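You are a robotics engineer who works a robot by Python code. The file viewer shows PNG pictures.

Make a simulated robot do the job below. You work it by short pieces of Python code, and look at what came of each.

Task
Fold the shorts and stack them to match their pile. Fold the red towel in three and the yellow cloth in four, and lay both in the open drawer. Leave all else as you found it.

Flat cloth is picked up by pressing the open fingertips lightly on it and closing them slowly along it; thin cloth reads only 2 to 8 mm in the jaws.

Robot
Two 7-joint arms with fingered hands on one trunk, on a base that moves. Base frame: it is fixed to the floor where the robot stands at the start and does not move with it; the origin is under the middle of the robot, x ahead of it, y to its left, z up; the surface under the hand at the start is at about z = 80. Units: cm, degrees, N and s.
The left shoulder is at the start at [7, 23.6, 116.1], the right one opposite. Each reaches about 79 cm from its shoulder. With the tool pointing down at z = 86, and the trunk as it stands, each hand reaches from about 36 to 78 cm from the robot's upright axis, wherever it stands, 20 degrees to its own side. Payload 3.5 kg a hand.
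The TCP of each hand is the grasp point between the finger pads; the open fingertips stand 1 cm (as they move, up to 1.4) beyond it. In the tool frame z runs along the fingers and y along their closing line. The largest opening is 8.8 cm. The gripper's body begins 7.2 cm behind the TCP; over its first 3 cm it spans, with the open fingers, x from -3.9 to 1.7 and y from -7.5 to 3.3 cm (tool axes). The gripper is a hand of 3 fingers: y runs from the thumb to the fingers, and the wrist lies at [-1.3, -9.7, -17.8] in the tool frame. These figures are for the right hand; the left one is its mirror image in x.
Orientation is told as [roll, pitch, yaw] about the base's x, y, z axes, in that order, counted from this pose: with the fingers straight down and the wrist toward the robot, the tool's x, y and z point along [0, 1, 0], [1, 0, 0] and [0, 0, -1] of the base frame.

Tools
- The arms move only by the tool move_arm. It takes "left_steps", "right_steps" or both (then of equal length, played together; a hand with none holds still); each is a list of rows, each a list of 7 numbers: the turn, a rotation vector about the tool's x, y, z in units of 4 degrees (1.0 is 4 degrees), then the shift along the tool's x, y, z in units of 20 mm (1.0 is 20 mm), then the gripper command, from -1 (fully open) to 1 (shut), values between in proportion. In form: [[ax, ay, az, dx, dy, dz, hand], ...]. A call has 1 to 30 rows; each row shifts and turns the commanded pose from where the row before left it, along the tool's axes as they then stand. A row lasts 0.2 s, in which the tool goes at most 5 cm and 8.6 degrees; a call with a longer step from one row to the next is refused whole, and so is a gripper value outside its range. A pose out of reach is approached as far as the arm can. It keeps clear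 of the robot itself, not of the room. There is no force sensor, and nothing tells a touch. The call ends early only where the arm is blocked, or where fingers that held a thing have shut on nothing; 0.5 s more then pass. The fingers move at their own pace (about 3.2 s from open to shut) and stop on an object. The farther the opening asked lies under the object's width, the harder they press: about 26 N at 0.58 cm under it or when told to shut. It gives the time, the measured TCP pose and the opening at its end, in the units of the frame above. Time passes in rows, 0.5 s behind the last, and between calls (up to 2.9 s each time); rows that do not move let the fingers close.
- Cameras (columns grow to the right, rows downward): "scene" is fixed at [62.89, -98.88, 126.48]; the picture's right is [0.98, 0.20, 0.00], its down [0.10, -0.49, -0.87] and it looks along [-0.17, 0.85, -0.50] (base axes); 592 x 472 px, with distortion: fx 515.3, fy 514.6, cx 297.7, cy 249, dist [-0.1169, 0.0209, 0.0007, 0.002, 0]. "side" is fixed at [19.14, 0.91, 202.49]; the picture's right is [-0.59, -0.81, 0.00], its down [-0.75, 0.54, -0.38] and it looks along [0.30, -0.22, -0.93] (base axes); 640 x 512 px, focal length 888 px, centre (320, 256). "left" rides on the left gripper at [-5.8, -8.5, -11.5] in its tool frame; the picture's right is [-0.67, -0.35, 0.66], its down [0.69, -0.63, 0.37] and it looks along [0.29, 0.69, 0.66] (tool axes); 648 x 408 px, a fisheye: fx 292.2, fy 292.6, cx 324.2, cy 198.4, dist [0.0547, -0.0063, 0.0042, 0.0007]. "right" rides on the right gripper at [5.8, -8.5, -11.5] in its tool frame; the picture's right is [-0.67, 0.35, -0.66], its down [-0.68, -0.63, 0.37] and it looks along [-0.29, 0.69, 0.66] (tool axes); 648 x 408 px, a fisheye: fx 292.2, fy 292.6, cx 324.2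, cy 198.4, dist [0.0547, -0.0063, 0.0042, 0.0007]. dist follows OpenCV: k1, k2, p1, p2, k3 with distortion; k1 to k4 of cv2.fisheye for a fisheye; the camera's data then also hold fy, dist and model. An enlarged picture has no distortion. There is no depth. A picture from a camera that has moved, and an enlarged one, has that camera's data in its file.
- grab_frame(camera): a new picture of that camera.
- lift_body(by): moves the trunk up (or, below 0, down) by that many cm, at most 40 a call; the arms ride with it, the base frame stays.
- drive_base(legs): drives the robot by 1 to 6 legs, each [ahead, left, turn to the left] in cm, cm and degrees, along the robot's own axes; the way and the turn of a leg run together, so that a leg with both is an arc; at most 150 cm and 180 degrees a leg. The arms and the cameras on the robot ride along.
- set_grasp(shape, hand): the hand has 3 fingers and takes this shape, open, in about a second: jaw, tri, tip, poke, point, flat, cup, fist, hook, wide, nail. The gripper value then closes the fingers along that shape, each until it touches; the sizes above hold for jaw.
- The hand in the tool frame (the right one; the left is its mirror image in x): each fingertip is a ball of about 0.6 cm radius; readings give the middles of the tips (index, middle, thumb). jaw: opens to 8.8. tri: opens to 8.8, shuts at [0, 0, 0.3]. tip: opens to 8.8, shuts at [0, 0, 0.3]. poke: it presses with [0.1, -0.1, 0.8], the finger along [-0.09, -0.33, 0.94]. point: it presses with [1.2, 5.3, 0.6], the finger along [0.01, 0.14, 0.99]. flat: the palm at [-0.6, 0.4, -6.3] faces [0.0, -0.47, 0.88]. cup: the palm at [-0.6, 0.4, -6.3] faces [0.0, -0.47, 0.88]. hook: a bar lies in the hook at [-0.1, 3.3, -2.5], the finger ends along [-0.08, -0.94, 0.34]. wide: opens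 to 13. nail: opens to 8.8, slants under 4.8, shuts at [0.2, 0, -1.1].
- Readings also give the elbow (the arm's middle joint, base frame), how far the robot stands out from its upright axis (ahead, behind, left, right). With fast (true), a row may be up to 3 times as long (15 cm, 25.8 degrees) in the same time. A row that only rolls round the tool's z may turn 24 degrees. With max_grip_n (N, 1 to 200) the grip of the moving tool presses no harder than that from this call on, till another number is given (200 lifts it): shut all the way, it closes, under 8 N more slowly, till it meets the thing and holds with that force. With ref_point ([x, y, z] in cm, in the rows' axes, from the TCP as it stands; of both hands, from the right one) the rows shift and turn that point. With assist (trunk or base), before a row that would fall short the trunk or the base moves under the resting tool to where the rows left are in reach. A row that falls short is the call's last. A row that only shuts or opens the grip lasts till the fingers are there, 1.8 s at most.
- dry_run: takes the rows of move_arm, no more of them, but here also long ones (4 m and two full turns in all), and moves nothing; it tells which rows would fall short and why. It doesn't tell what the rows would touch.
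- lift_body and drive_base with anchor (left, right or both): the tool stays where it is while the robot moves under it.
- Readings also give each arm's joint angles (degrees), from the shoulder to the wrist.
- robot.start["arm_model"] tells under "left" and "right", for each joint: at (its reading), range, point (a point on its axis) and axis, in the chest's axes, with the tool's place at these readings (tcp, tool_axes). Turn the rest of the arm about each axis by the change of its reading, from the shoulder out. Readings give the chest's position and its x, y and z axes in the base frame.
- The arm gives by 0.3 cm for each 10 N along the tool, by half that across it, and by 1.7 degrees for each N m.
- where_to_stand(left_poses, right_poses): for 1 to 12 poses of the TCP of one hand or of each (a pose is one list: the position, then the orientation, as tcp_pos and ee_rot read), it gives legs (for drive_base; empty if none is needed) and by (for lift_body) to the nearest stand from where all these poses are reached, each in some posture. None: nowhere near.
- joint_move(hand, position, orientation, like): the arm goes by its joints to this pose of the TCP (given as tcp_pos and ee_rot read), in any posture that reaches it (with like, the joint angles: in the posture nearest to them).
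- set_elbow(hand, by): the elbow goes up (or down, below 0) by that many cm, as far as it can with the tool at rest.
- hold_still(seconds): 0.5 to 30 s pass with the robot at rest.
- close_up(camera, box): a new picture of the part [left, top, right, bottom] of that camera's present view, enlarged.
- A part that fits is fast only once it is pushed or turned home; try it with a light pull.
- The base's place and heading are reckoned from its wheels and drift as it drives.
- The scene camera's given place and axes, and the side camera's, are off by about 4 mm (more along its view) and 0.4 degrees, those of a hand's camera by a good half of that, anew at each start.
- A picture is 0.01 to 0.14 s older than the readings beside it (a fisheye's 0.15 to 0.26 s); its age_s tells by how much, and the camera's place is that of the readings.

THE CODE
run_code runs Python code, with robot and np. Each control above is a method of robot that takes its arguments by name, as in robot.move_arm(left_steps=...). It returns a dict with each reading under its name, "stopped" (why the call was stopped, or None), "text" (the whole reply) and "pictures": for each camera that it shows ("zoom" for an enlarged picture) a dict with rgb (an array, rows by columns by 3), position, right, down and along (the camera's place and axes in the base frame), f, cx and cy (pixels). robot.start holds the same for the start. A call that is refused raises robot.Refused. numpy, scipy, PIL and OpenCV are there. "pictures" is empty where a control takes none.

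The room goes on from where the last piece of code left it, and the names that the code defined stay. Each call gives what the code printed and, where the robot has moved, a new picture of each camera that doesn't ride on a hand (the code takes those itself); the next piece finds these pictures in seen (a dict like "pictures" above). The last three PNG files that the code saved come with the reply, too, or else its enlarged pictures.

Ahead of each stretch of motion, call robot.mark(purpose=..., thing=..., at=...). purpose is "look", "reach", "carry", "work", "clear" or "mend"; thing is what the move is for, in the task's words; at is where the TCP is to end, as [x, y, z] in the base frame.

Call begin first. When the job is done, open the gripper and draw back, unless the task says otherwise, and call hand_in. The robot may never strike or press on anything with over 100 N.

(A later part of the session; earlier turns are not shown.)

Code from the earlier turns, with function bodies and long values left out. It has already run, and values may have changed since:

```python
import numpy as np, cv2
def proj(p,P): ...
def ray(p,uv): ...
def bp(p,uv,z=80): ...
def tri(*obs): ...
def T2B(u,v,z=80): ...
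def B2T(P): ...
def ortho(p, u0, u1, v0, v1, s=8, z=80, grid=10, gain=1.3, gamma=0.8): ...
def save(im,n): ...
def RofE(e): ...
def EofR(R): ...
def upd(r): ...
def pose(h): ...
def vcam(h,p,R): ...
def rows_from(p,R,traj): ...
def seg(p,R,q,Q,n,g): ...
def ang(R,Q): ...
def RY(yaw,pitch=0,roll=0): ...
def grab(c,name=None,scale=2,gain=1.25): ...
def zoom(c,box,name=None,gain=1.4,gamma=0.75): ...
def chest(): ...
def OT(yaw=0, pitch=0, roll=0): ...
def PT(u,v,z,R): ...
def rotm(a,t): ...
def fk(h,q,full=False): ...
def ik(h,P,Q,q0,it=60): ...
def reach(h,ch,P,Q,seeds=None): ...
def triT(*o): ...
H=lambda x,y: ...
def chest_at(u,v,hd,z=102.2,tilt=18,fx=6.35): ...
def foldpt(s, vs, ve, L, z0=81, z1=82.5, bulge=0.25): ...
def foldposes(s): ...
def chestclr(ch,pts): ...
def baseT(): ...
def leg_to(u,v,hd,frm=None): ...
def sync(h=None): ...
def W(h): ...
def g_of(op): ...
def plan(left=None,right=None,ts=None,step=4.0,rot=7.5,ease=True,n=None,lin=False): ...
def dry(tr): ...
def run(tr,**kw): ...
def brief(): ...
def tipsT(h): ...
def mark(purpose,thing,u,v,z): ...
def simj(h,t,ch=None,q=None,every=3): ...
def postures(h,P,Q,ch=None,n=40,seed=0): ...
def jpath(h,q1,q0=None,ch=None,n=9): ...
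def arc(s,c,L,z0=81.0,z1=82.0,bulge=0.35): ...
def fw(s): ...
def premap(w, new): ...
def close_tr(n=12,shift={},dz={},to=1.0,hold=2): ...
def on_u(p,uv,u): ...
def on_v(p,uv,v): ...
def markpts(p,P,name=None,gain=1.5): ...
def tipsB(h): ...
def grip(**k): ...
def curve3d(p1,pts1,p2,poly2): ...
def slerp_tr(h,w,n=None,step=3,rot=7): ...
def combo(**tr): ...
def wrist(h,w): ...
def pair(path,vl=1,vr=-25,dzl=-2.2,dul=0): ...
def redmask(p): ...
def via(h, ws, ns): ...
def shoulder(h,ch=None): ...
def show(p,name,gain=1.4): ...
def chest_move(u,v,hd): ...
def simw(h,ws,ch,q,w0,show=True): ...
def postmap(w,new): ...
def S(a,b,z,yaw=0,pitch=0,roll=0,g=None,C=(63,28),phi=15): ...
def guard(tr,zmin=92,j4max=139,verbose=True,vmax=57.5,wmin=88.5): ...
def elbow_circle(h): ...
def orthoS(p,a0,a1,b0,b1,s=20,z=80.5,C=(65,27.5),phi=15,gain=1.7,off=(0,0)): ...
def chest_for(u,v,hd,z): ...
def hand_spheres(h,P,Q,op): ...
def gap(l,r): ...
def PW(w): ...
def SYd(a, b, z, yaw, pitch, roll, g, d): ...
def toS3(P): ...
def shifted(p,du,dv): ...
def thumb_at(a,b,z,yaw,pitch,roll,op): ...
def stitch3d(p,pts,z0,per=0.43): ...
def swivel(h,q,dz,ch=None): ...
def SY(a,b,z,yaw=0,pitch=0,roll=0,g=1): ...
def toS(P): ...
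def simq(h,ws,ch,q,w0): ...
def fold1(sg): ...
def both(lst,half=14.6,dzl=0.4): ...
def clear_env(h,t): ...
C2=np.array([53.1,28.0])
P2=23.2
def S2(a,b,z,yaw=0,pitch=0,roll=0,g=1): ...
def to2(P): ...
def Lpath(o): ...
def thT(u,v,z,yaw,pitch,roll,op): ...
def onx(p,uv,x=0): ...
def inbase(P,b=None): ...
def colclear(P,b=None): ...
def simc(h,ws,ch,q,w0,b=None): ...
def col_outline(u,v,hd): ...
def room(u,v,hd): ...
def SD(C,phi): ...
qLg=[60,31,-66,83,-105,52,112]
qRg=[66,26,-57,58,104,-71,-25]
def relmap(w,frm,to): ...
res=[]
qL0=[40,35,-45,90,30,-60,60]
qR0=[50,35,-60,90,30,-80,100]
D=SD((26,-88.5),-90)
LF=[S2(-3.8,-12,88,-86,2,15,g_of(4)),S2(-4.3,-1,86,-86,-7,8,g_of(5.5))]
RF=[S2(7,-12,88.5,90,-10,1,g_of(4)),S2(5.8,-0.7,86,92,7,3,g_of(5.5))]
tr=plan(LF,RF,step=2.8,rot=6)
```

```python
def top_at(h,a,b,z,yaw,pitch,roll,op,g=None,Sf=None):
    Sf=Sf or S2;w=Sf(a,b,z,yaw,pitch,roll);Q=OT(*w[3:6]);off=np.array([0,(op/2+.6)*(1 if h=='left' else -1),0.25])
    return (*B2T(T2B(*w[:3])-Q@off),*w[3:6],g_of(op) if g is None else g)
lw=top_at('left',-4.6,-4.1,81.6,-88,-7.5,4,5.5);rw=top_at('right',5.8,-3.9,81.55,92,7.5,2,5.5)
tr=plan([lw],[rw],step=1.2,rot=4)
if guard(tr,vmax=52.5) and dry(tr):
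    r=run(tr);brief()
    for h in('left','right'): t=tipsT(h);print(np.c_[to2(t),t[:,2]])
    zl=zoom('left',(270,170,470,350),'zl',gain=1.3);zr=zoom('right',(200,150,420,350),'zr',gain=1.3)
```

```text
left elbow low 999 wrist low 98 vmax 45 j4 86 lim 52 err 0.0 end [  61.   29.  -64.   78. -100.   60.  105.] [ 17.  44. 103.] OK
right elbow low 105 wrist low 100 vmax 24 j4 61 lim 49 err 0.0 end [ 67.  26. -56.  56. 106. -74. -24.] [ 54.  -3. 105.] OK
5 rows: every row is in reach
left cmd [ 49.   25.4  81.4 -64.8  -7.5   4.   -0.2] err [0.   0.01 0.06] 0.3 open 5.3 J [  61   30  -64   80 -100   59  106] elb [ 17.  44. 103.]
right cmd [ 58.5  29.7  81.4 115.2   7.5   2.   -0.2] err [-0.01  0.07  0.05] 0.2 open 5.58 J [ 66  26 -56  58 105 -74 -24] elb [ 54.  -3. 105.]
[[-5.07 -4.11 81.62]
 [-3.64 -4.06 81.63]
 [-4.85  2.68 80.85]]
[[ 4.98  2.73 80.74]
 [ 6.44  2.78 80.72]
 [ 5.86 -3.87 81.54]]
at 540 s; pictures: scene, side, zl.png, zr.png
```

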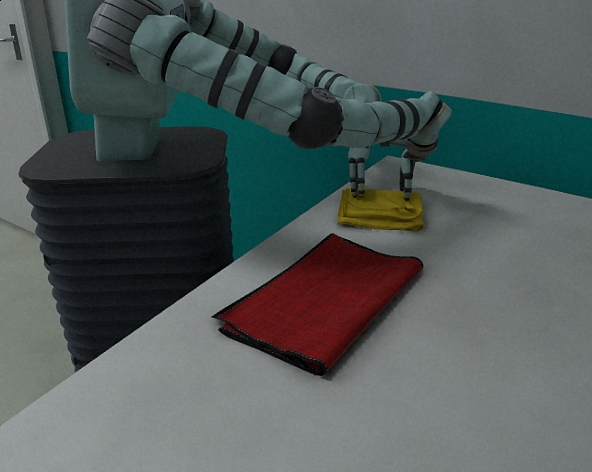

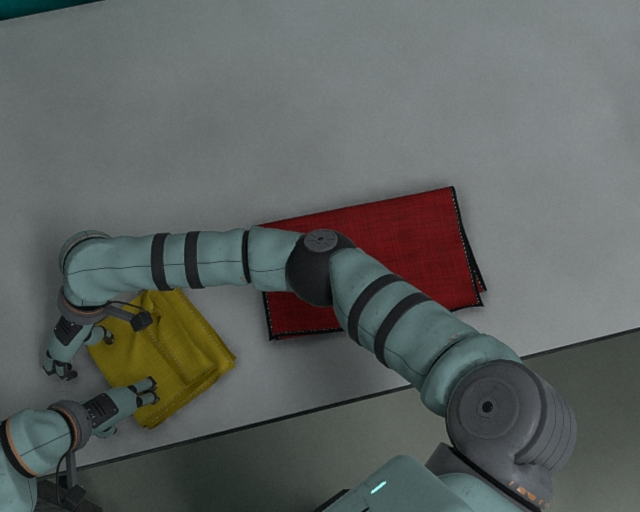

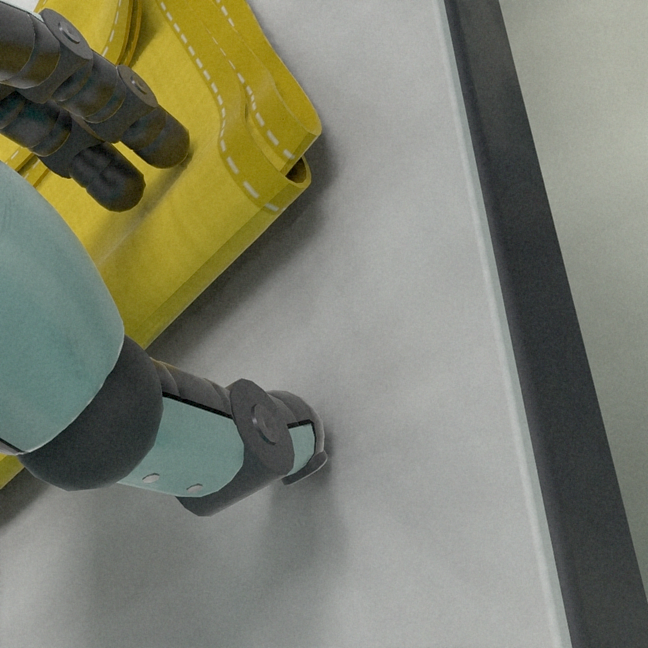

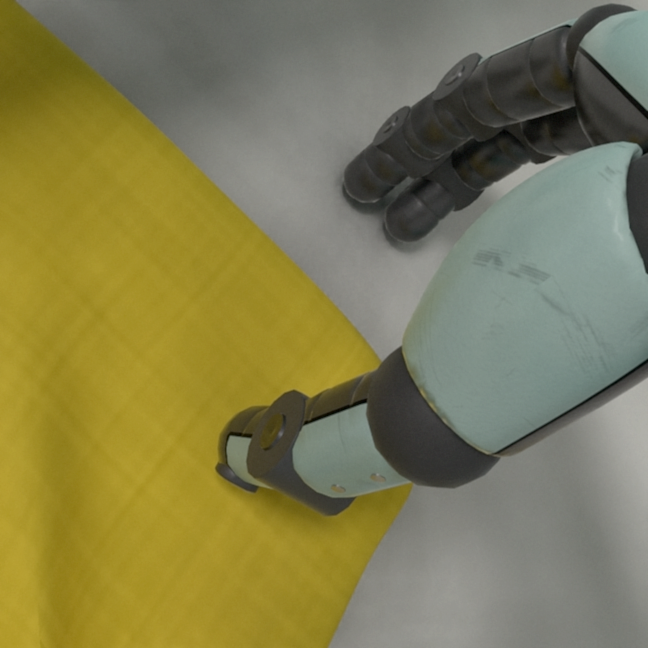

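```python
tr={'left':[],'right':[]}
for k,op in enumerate(list(np.linspace(5.5,0,14)[1:])+[0,0]):
    og=max(op,1.0);pt=min(18,np.degrees(np.arcsin(0.78/(og+1.2))));pt=max(pt,7.5);z=81.42
    tr['left'].append(PW(top_at('left',-4.6,-4.1,z,-88,-pt,4,og,g_of(op))));tr['right'].append(PW(top_at('right',5.8,-3.9,z,92,pt,2,og,g_of(op))))
print(min(gap(a,b) for a,b in zip(tr['left'],tr['right'])),clear_env('left',tr['left']),clear_env('right',tr['right']))
if guard(tr,vmax=52.5) and dry(tr):
    r=run(tr);brief()
    for h in('left','right'): t=tipsT(h);print(np.c_[to2(t),t[:,2]])
    zl=zoom('left',(270,170,470,350),'zl',gain=1.3);zr=zoom('right',(200,150,420,350),'zr',gain=1.3)
```

```text
5.639953605558152 (1.9, 41.9) (0.7, 36.5)
left elbow low 999 wrist low 95 vmax 44 j4 78 lim 49 err 0.0 end [ 56.  26. -59.  74. -92.  58.  94.] [ 16.  43. 100.] OK
right elbow low 105 wrist low 100 vmax 25 j4 57 lim 48 err 0.0 end [ 70.  25. -61.  55. 104. -81. -17.] [ 54.  -2. 106.] OK
15 rows: every row is in reach
left cmd [ 50.   23.4  81.3 -64.8 -18.    4.    1. ] err [0.03 0.07 0.04] 0.2 open 0.9 J [ 56  26 -59  76 -92  58  95] elb [ 16.  43. 100.]
right cmd [ 59.5  27.7  81.3 115.2  18.    2.    1. ] err [0.01 0.07 0.01] 0.1 open 0.7 J [ 70  26 -61  57 104 -81 -16] elb [ 54.  -2. 106.]
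[[-4.88 -3.95 81.37]
 [-3.71 -3.81 81.48]
 [-4.76 -2.74 81.44]]
[[ 5.06 -1.93 80.76]
 [ 6.77 -2.06 80.77]
 [ 5.41 -2.86 81.51]]
at 544 s; pictures: scene, side, zl.png, zr.png
```

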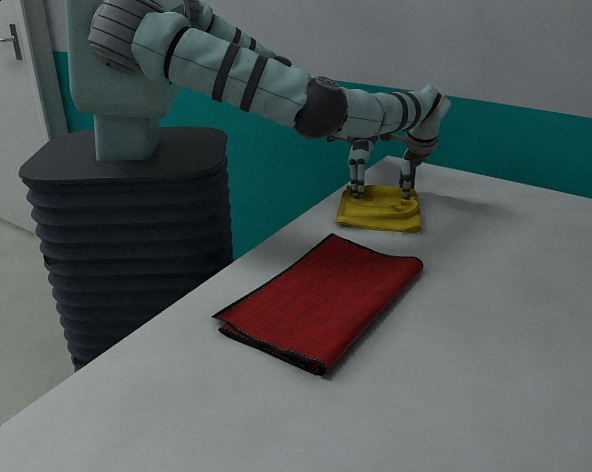

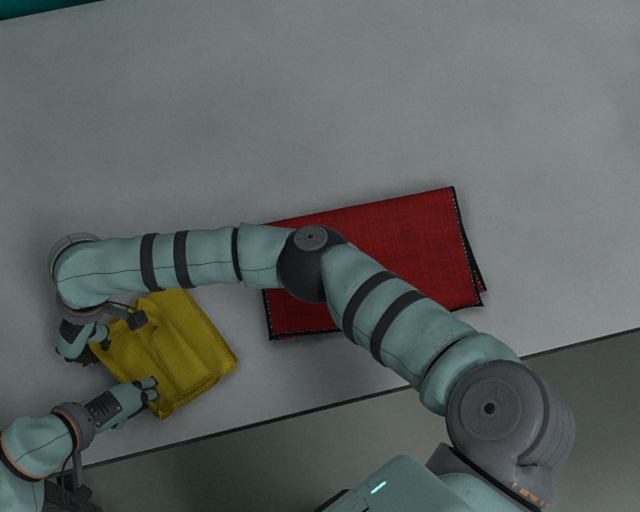

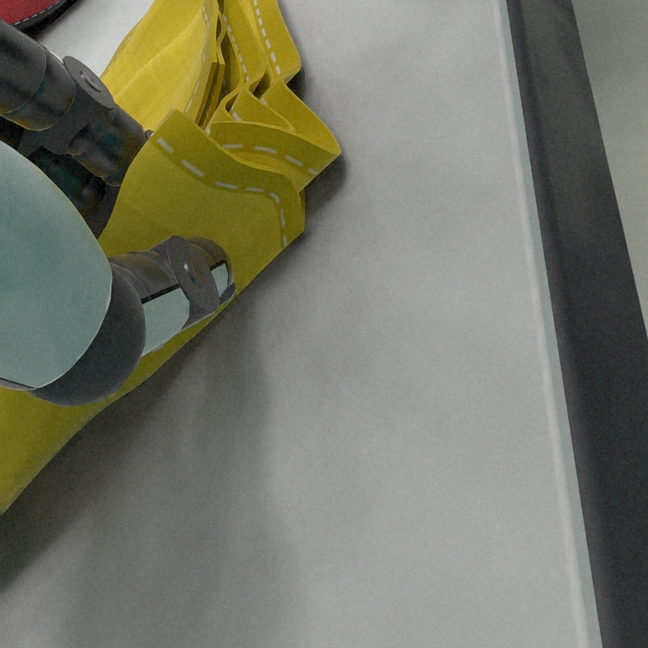

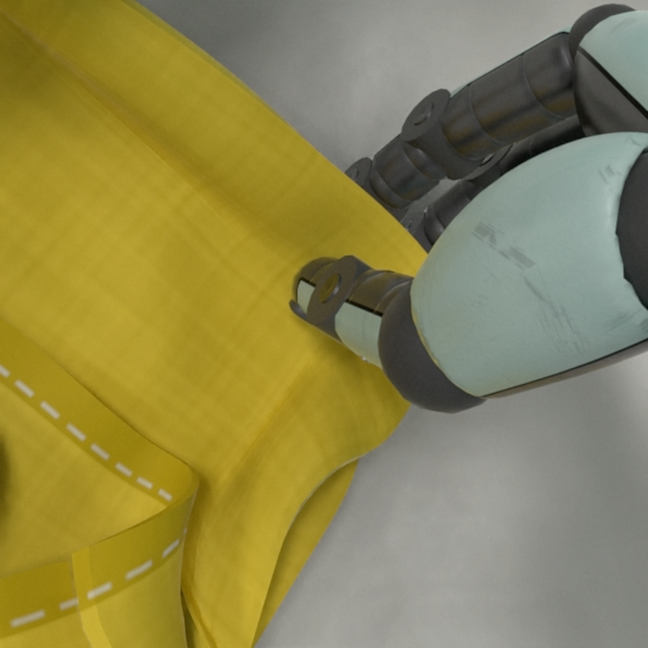

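```python
print(to2([W('left')[:3],W('right')[:3]]))
LF=[S2(-4.7,-3.6,84,-88,-14,5),S2(-4.7,-5,88.5,-88,-8,6)];RF=[S2(5.7,-3.4,84,92,14,2),S2(5.7,-5,88.5,91,10,2)]
tr=plan(LF,RF,step=1.3,rot=4)
mark('carry','yellow cloth',30,-89,68.5)
print(min(gap(a,b) for a,b in zip(tr['left'],tr['right'])))
if guard(tr,vmax=52.5) and dry(tr):
    r=run(tr);brief()
    zl=zoom('left',(270,120,520,360),'zl',gain=1.3);pr=grab('right','r');zs=zoom('scene',(310,130,450,245),'zs',gain=1.6)
```

```text
[[-4.66 -2.98]
 [ 5.77 -2.78]]
5.65409344202678
left elbow low 999 wrist low 96 vmax 44 j4 86 lim 49 err 0.0 end [  68.   29.  -64.   86. -104.   60.  118.] [ 19.  44. 106.] OK
right elbow low 106 wrist low 102 vmax 25 j4 72 lim 50 err 0.0 end [ 69.  37. -56.  72. 111. -82. -13.] [ 57.  -7. 108.] OK
7 rows: every row is in reach
left cmd [ 50.7  21.6  88.5 -64.8  -8.    6.    1. ] err [0.11 0.02 0.04] 0.2 open 0.9 J [  68   29  -64   87 -104   60  119] elb [ 19.  44. 106.]
right cmd [ 60.3  25.6  88.5 114.2  10.    2.    1. ] err [0.1  0.02 0.02] 0.4 open 0.66 J [ 70  38 -57  72 112 -82 -12] elb [ 57.  -7. 109.]
at 547 s; pictures: scene, side, zl.png, r.png, zs.png
```

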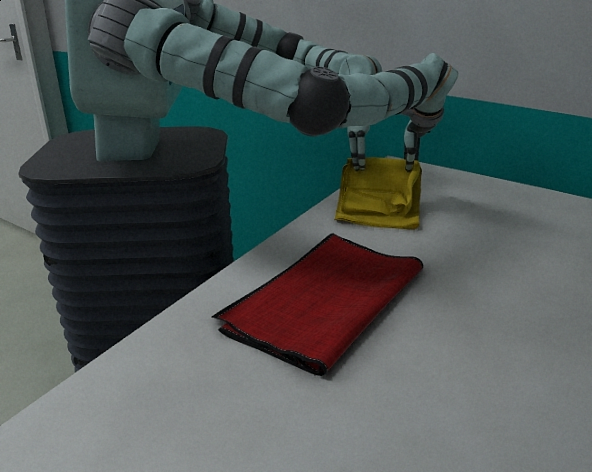

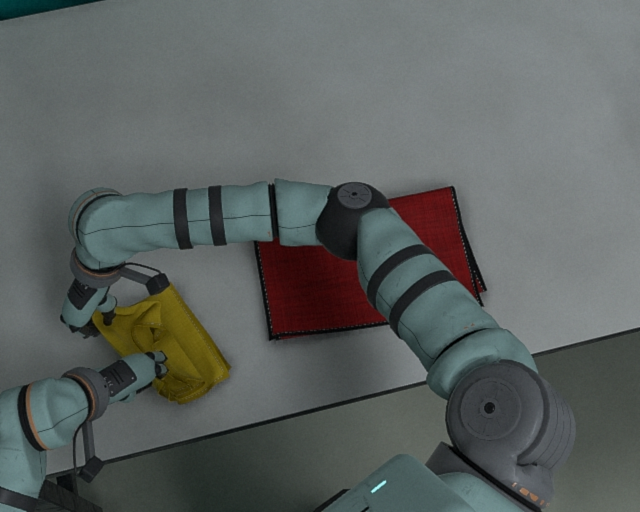

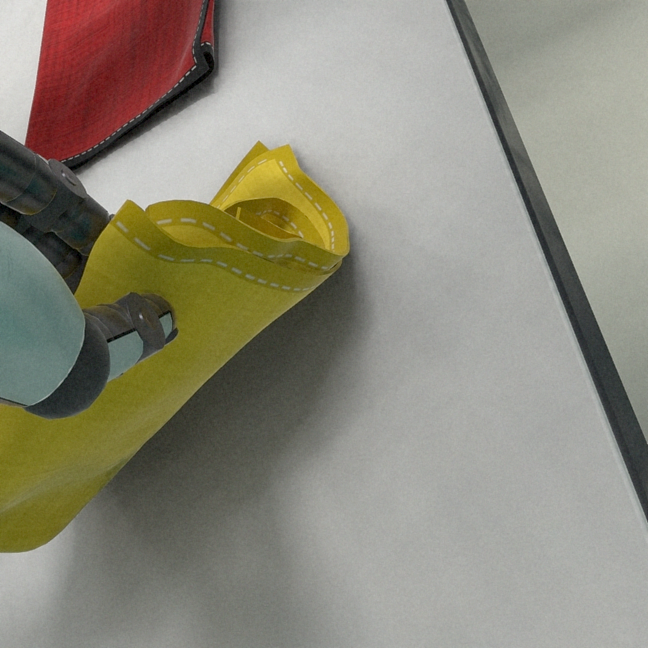

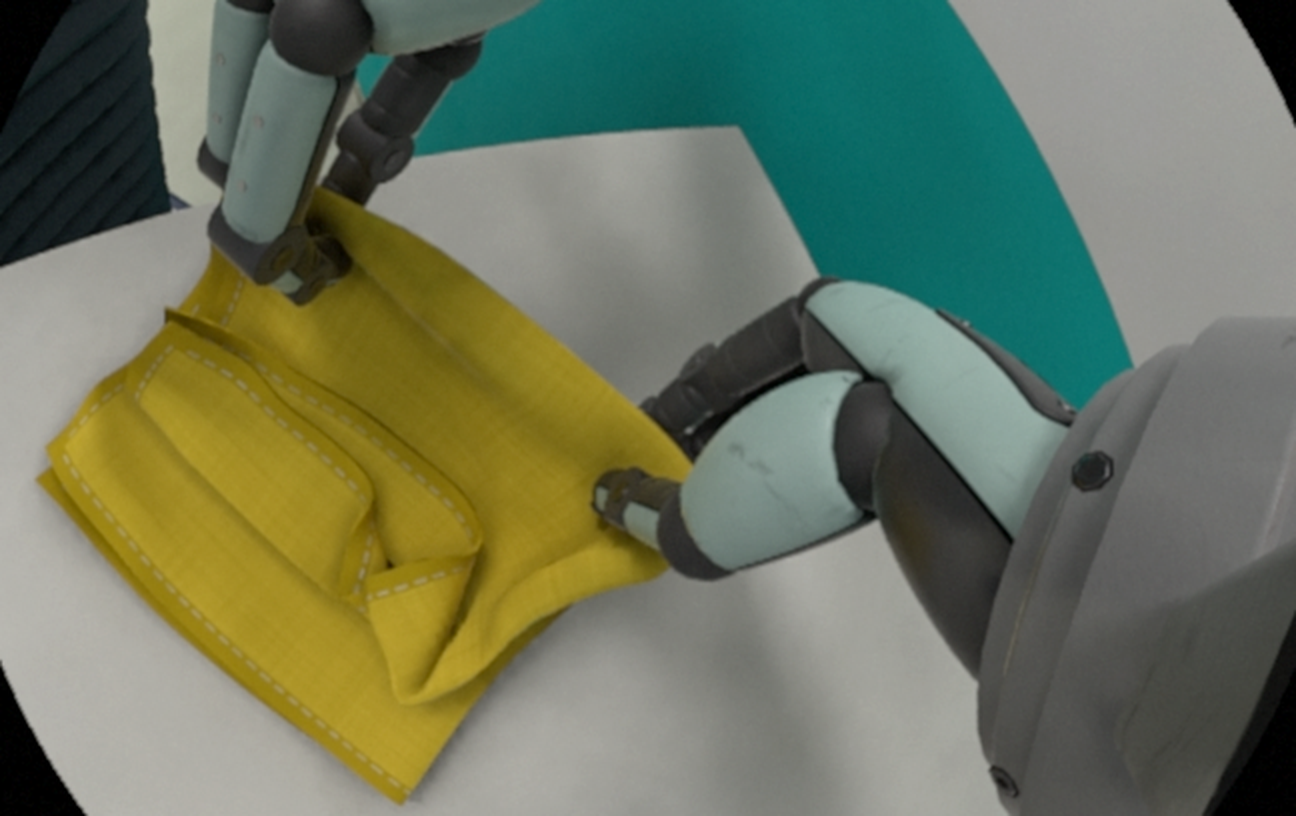

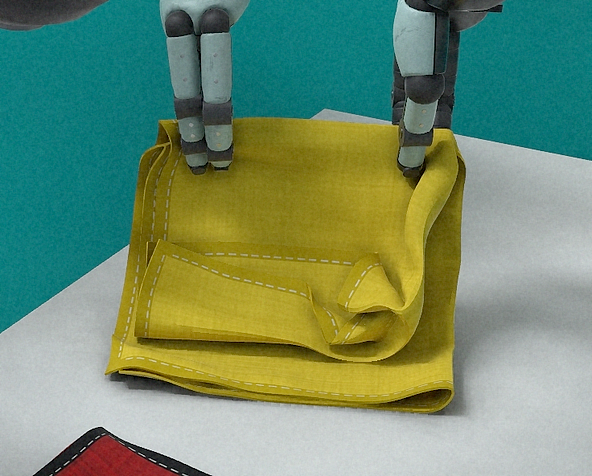

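```python
LF=[S2(-4.7,-8,95,-88,-2,6),S2(-4.7,-9,101,-88,2,6)];RF=[S2(5.7,-8,95,91,4,2),S2(5.7,-9,101,91,0,2)]
tr=plan(LF,RF,step=2.2,rot=4)
print(min(gap(a,b) for a,b in zip(tr['left'],tr['right'])))
if guard(tr,vmax=52.5) and dry(tr):
    r=run(tr);brief()
    pl=grab('left','l');pr=grab('right','r');zs=zoom('scene',(310,90,450,235),'zs',gain=1.6)
```

```text
5.681371876407311
left elbow low 999 wrist low 106 vmax 44 j4 88 lim 41 err 0.0 end [  89.   26.  -64.   87. -106.   74.  131.] [ 25.  42. 116.] OK
right elbow low 109 wrist low 108 vmax 20 j4 83 lim 37 err 0.0 end [ 72.  52. -48.  83. 127. -86. -11.] [ 59. -13. 113.] OK
8 rows: every row is in reach
left cmd [ 52.3  17.9 101.  -64.8   2.    6.    1. ] err [0.06 0.01 0.06] 0.1 open 0.86 J [  89   26  -64   88 -106   74  132] elb [ 24.  42. 116.]
right cmd [ 61.9  22.  101.  114.2   0.    2.    1. ] err [ 0.11 -0.05 -0.01] 0.1 open 0.66 J [ 72  52 -48  84 127 -86 -10] elb [ 59. -13. 114.]
at 554 s; pictures: scene, side, l.png, r.png, zs.png
```

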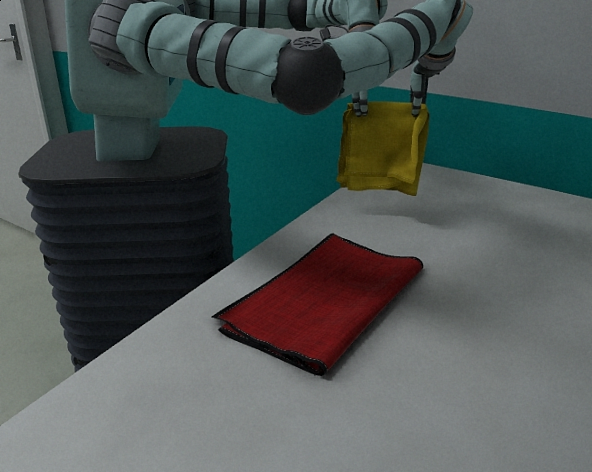

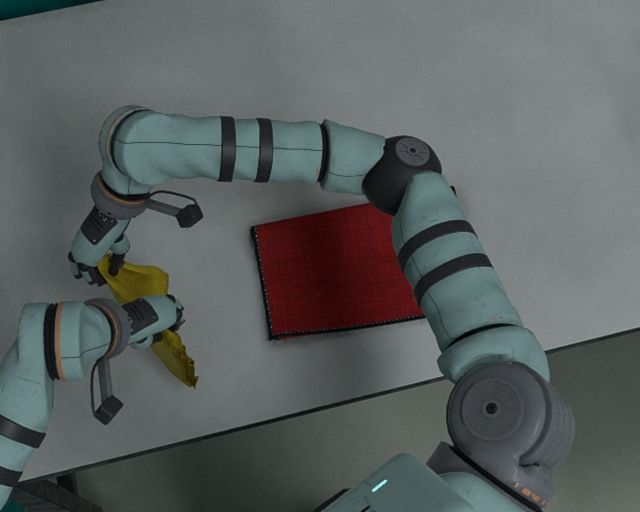

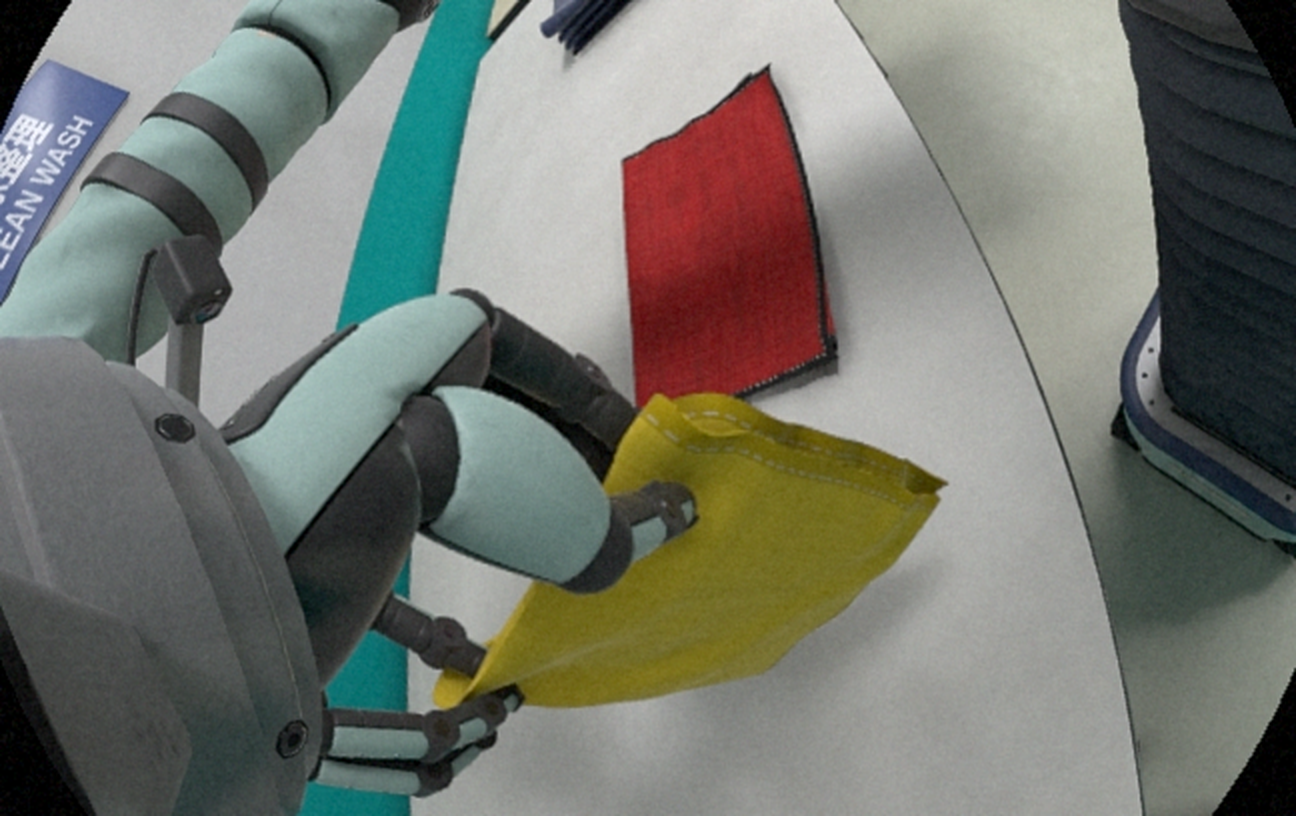

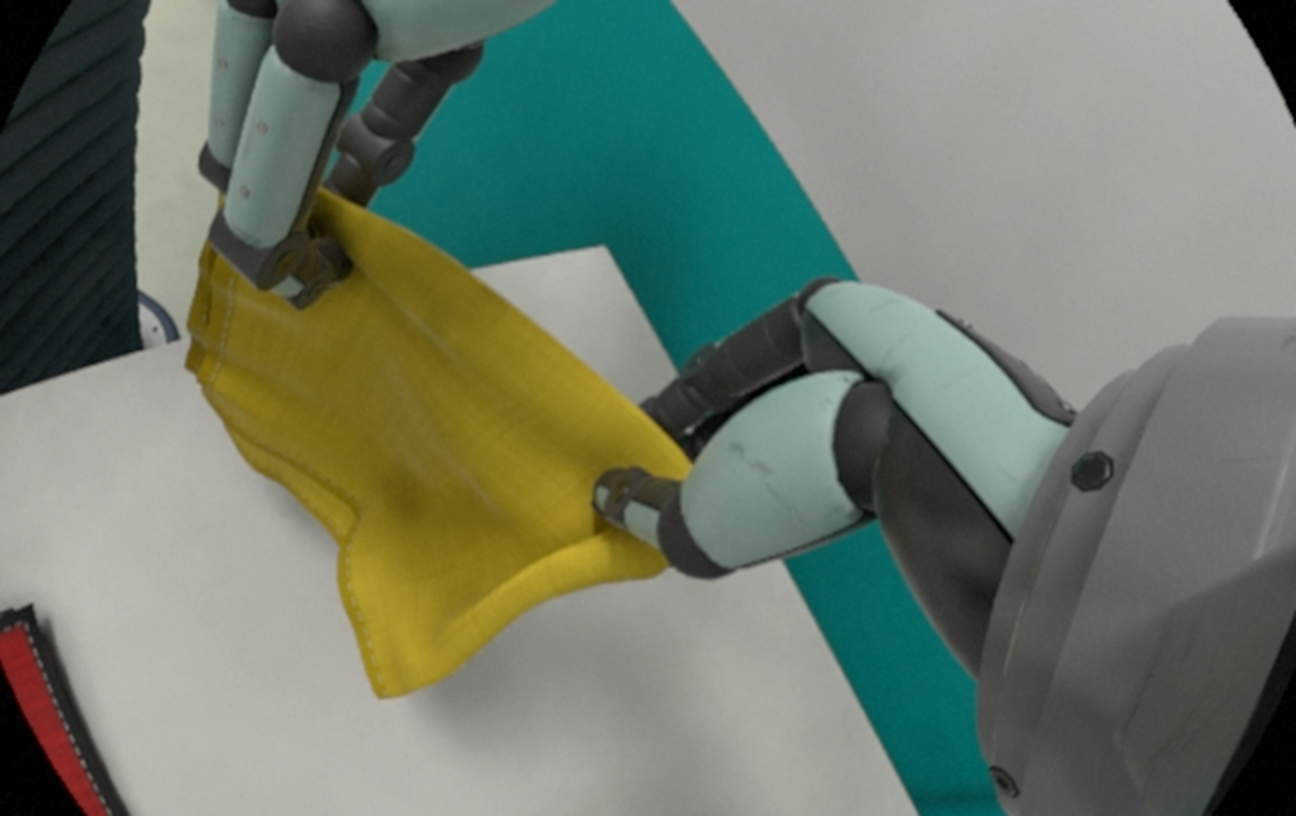

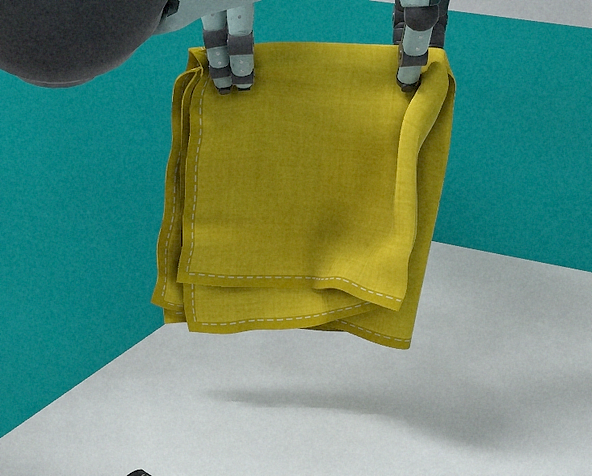

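```python
new=np.array([-20,-25,8.])
r=upd(robot.drive_base(legs=[leg_to(*new)]));print(r['stopped'],baseT());sync();brief()
pl=grab('left','l');pr=grab('right','r')
```

```text
None [-19.62 -24.72   8.8 ]
left cmd [ 26.6 -28.6 101.  -92.7   2.    5.9   1. ] err [0. 0. 0.] 0.0 open 0.86 J [  89   26  -64   88 -106   74  132] elb [ 13.   6. 116.]
right cmd [ 36.9 -29.5 101.   86.2  -0.1   2.1   1. ] err [0. 0. 0.] 0.0 open 0.62 J [ 72  52 -48  84 126 -86 -10] elb [ 18. -59. 113.]
at 561 s; pictures: scene, side, l.png, r.png
```

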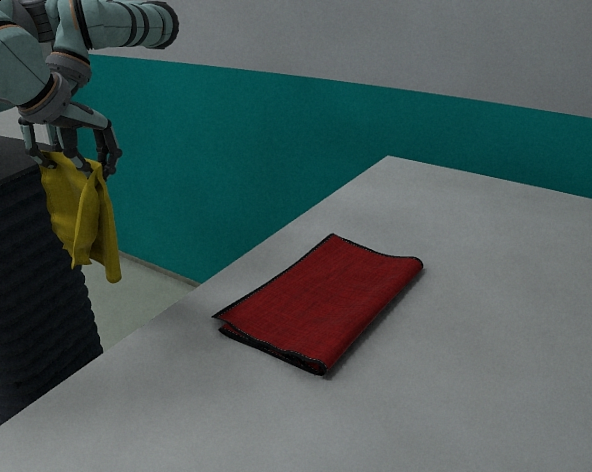

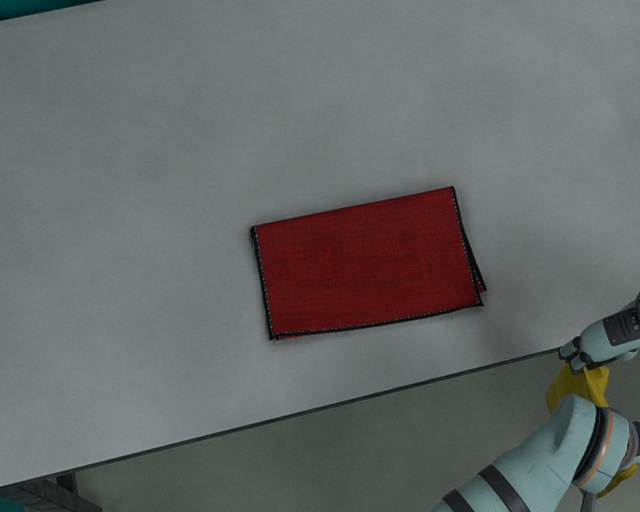

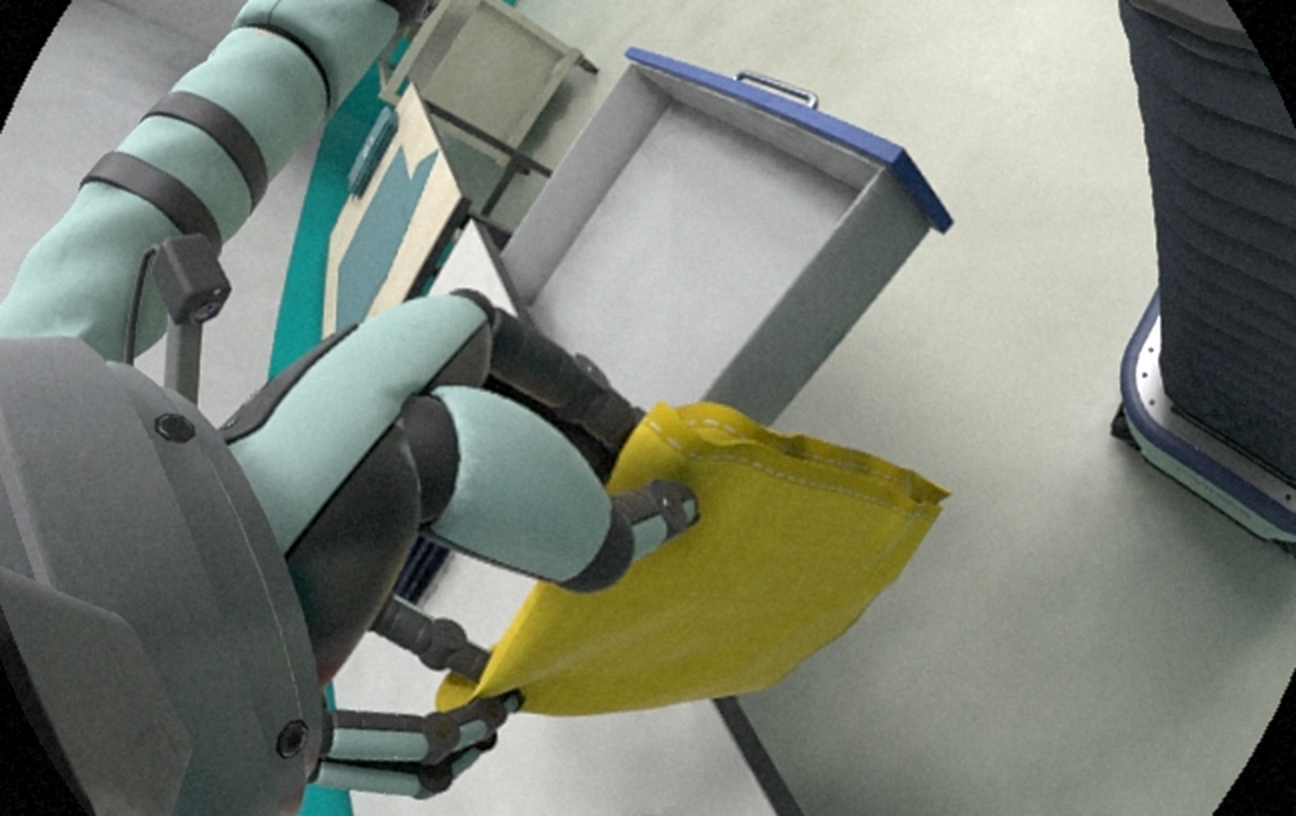

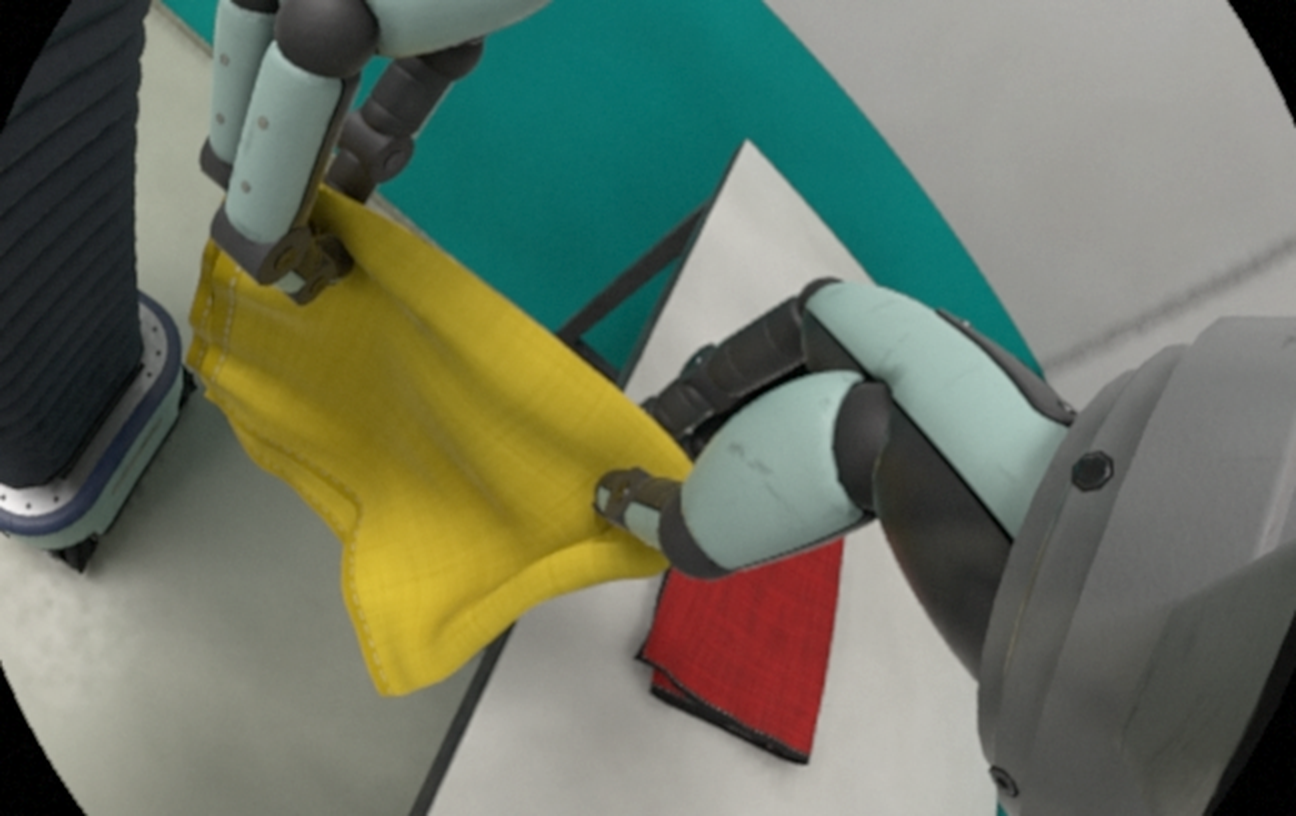

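```python
zA=zoom('left',(230,0,490,230));im=np.clip(255*((zA['rgb']/255.)**.8)*1.15,0,255).astype(np.uint8);save(cv2.resize(im,None,fx=2,fy=2,interpolation=cv2.INTER_CUBIC),'zA')
save(ortho(pl,-70,60,-160,-10,s=6,z=0,grid=10),'fl')
save(ortho(pl,-5,55,-115,-45,s=14,z=76.5,grid=5),'o')
```

```text
at 562 s; pictures: zA.png, fl.png, o.png
```

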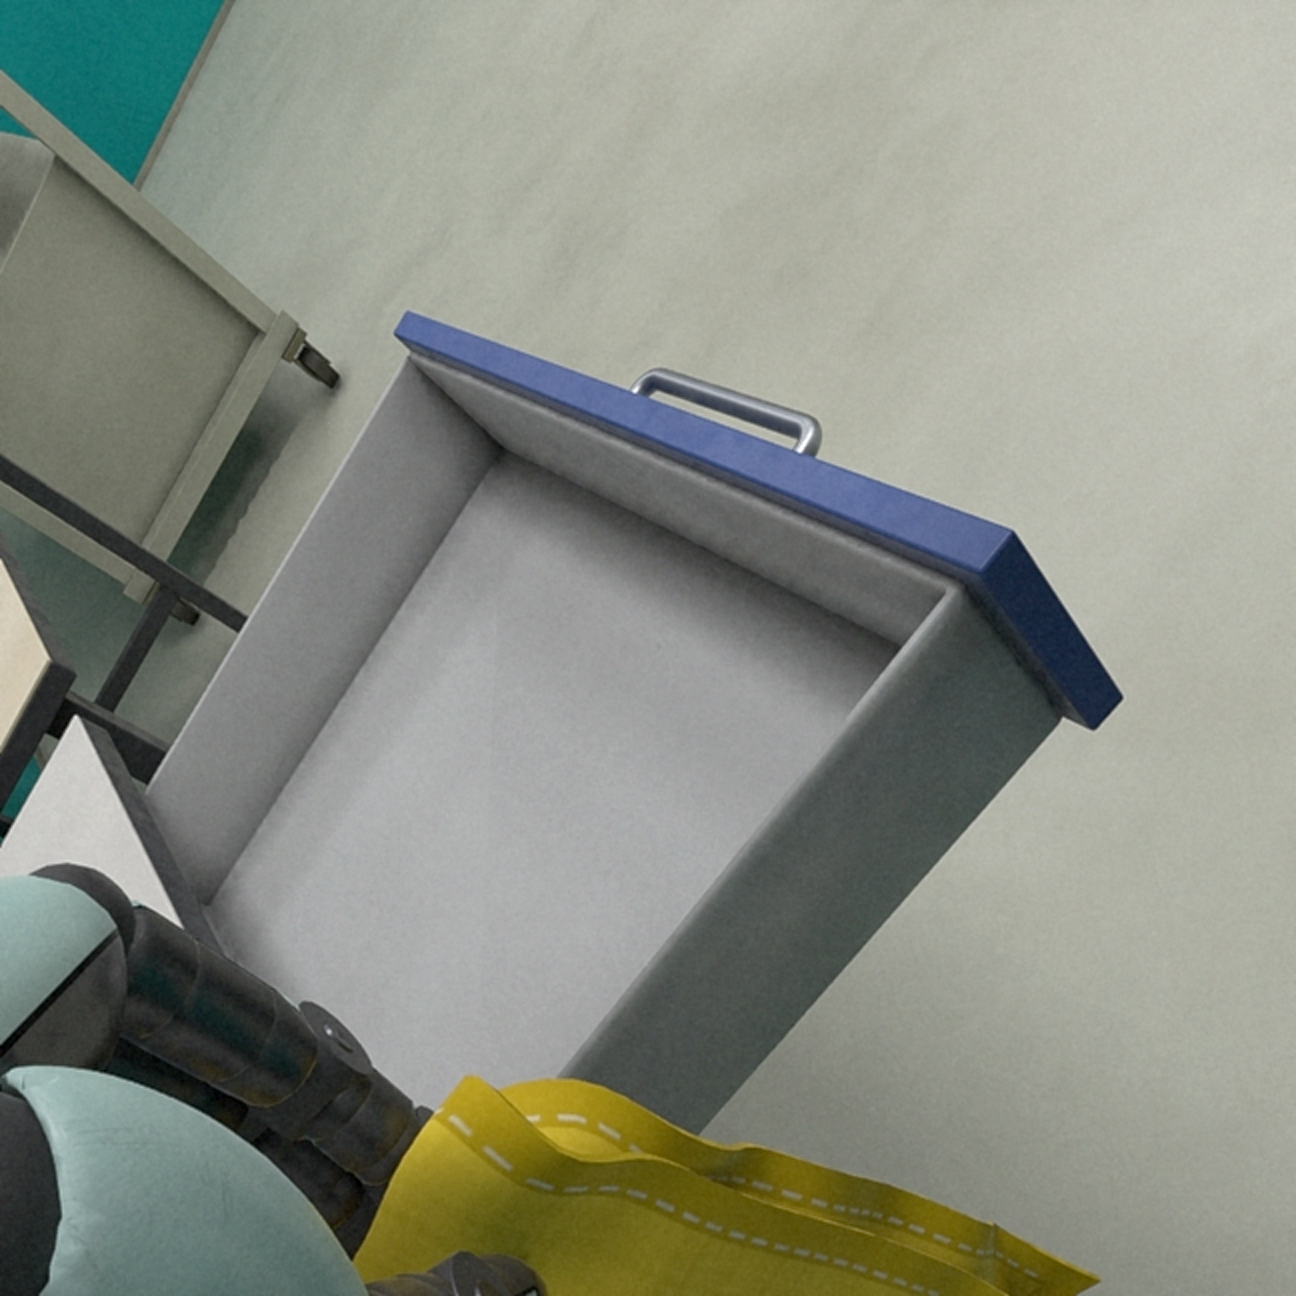

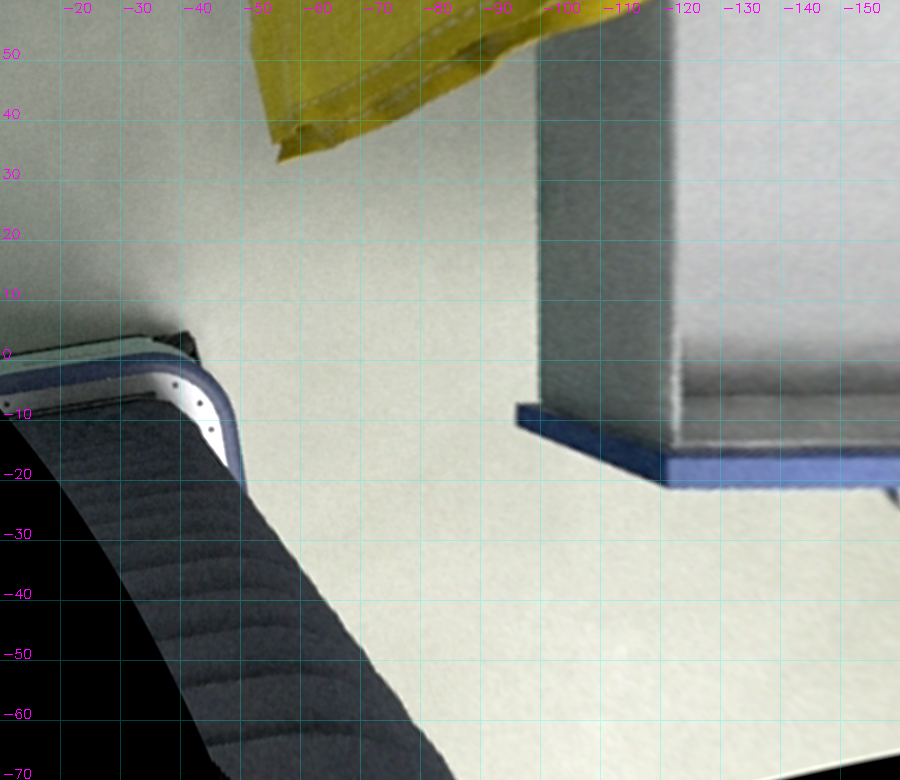

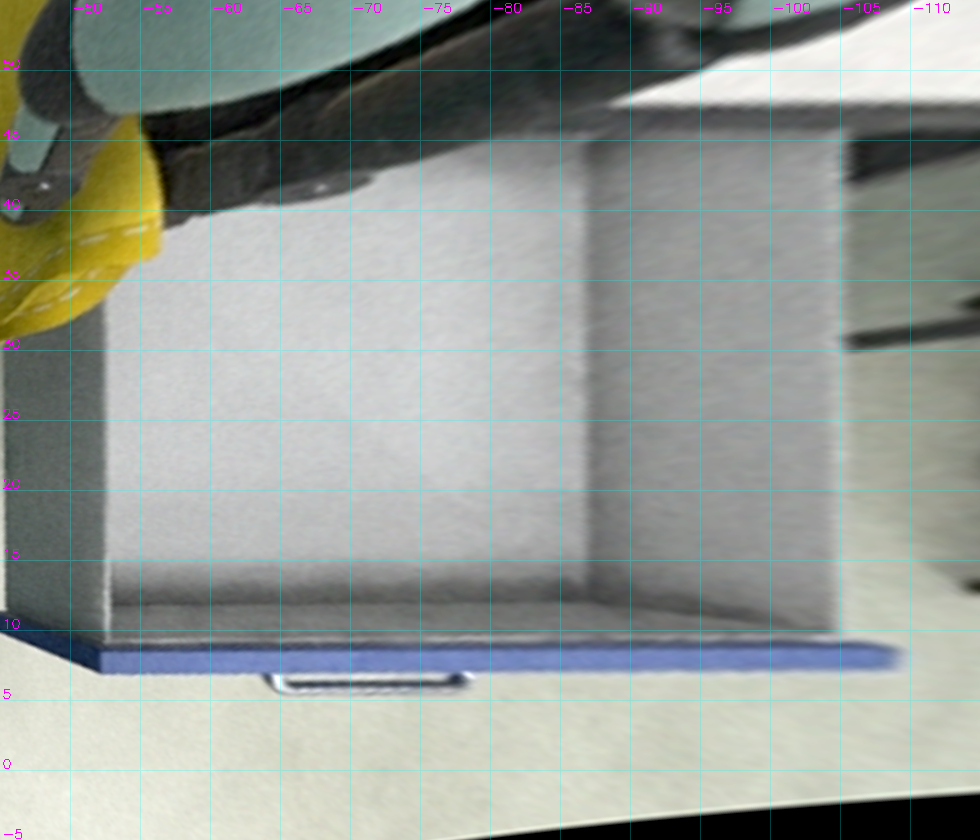

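```python
new=np.array([-22,-90,9.])
r=upd(robot.drive_base(legs=[leg_to(*new)]));print(r['stopped'],baseT());sync();brief()
pl=grab('left','l');pr=grab('right','r')
```

```text
None [-21.33 -89.32   9.4 ]
left cmd [ 24.7 -92.5 101.  -92.4   1.8   5.9   1. ] err [0. 0. 0.] 0.0 open 0.86 J [  89   26  -64   88 -106   74  132] elb [ 11. -58. 116.]
right cmd [ 35.  -93.3 101.   86.5   0.    2.1   1. ] err [0. 0. 0.] 0.0 open 0.62 J [ 72  52 -48  84 126 -86 -10] elb [  16. -124.  114.]
at 567 s; pictures: scene, side, l.png, r.png
```

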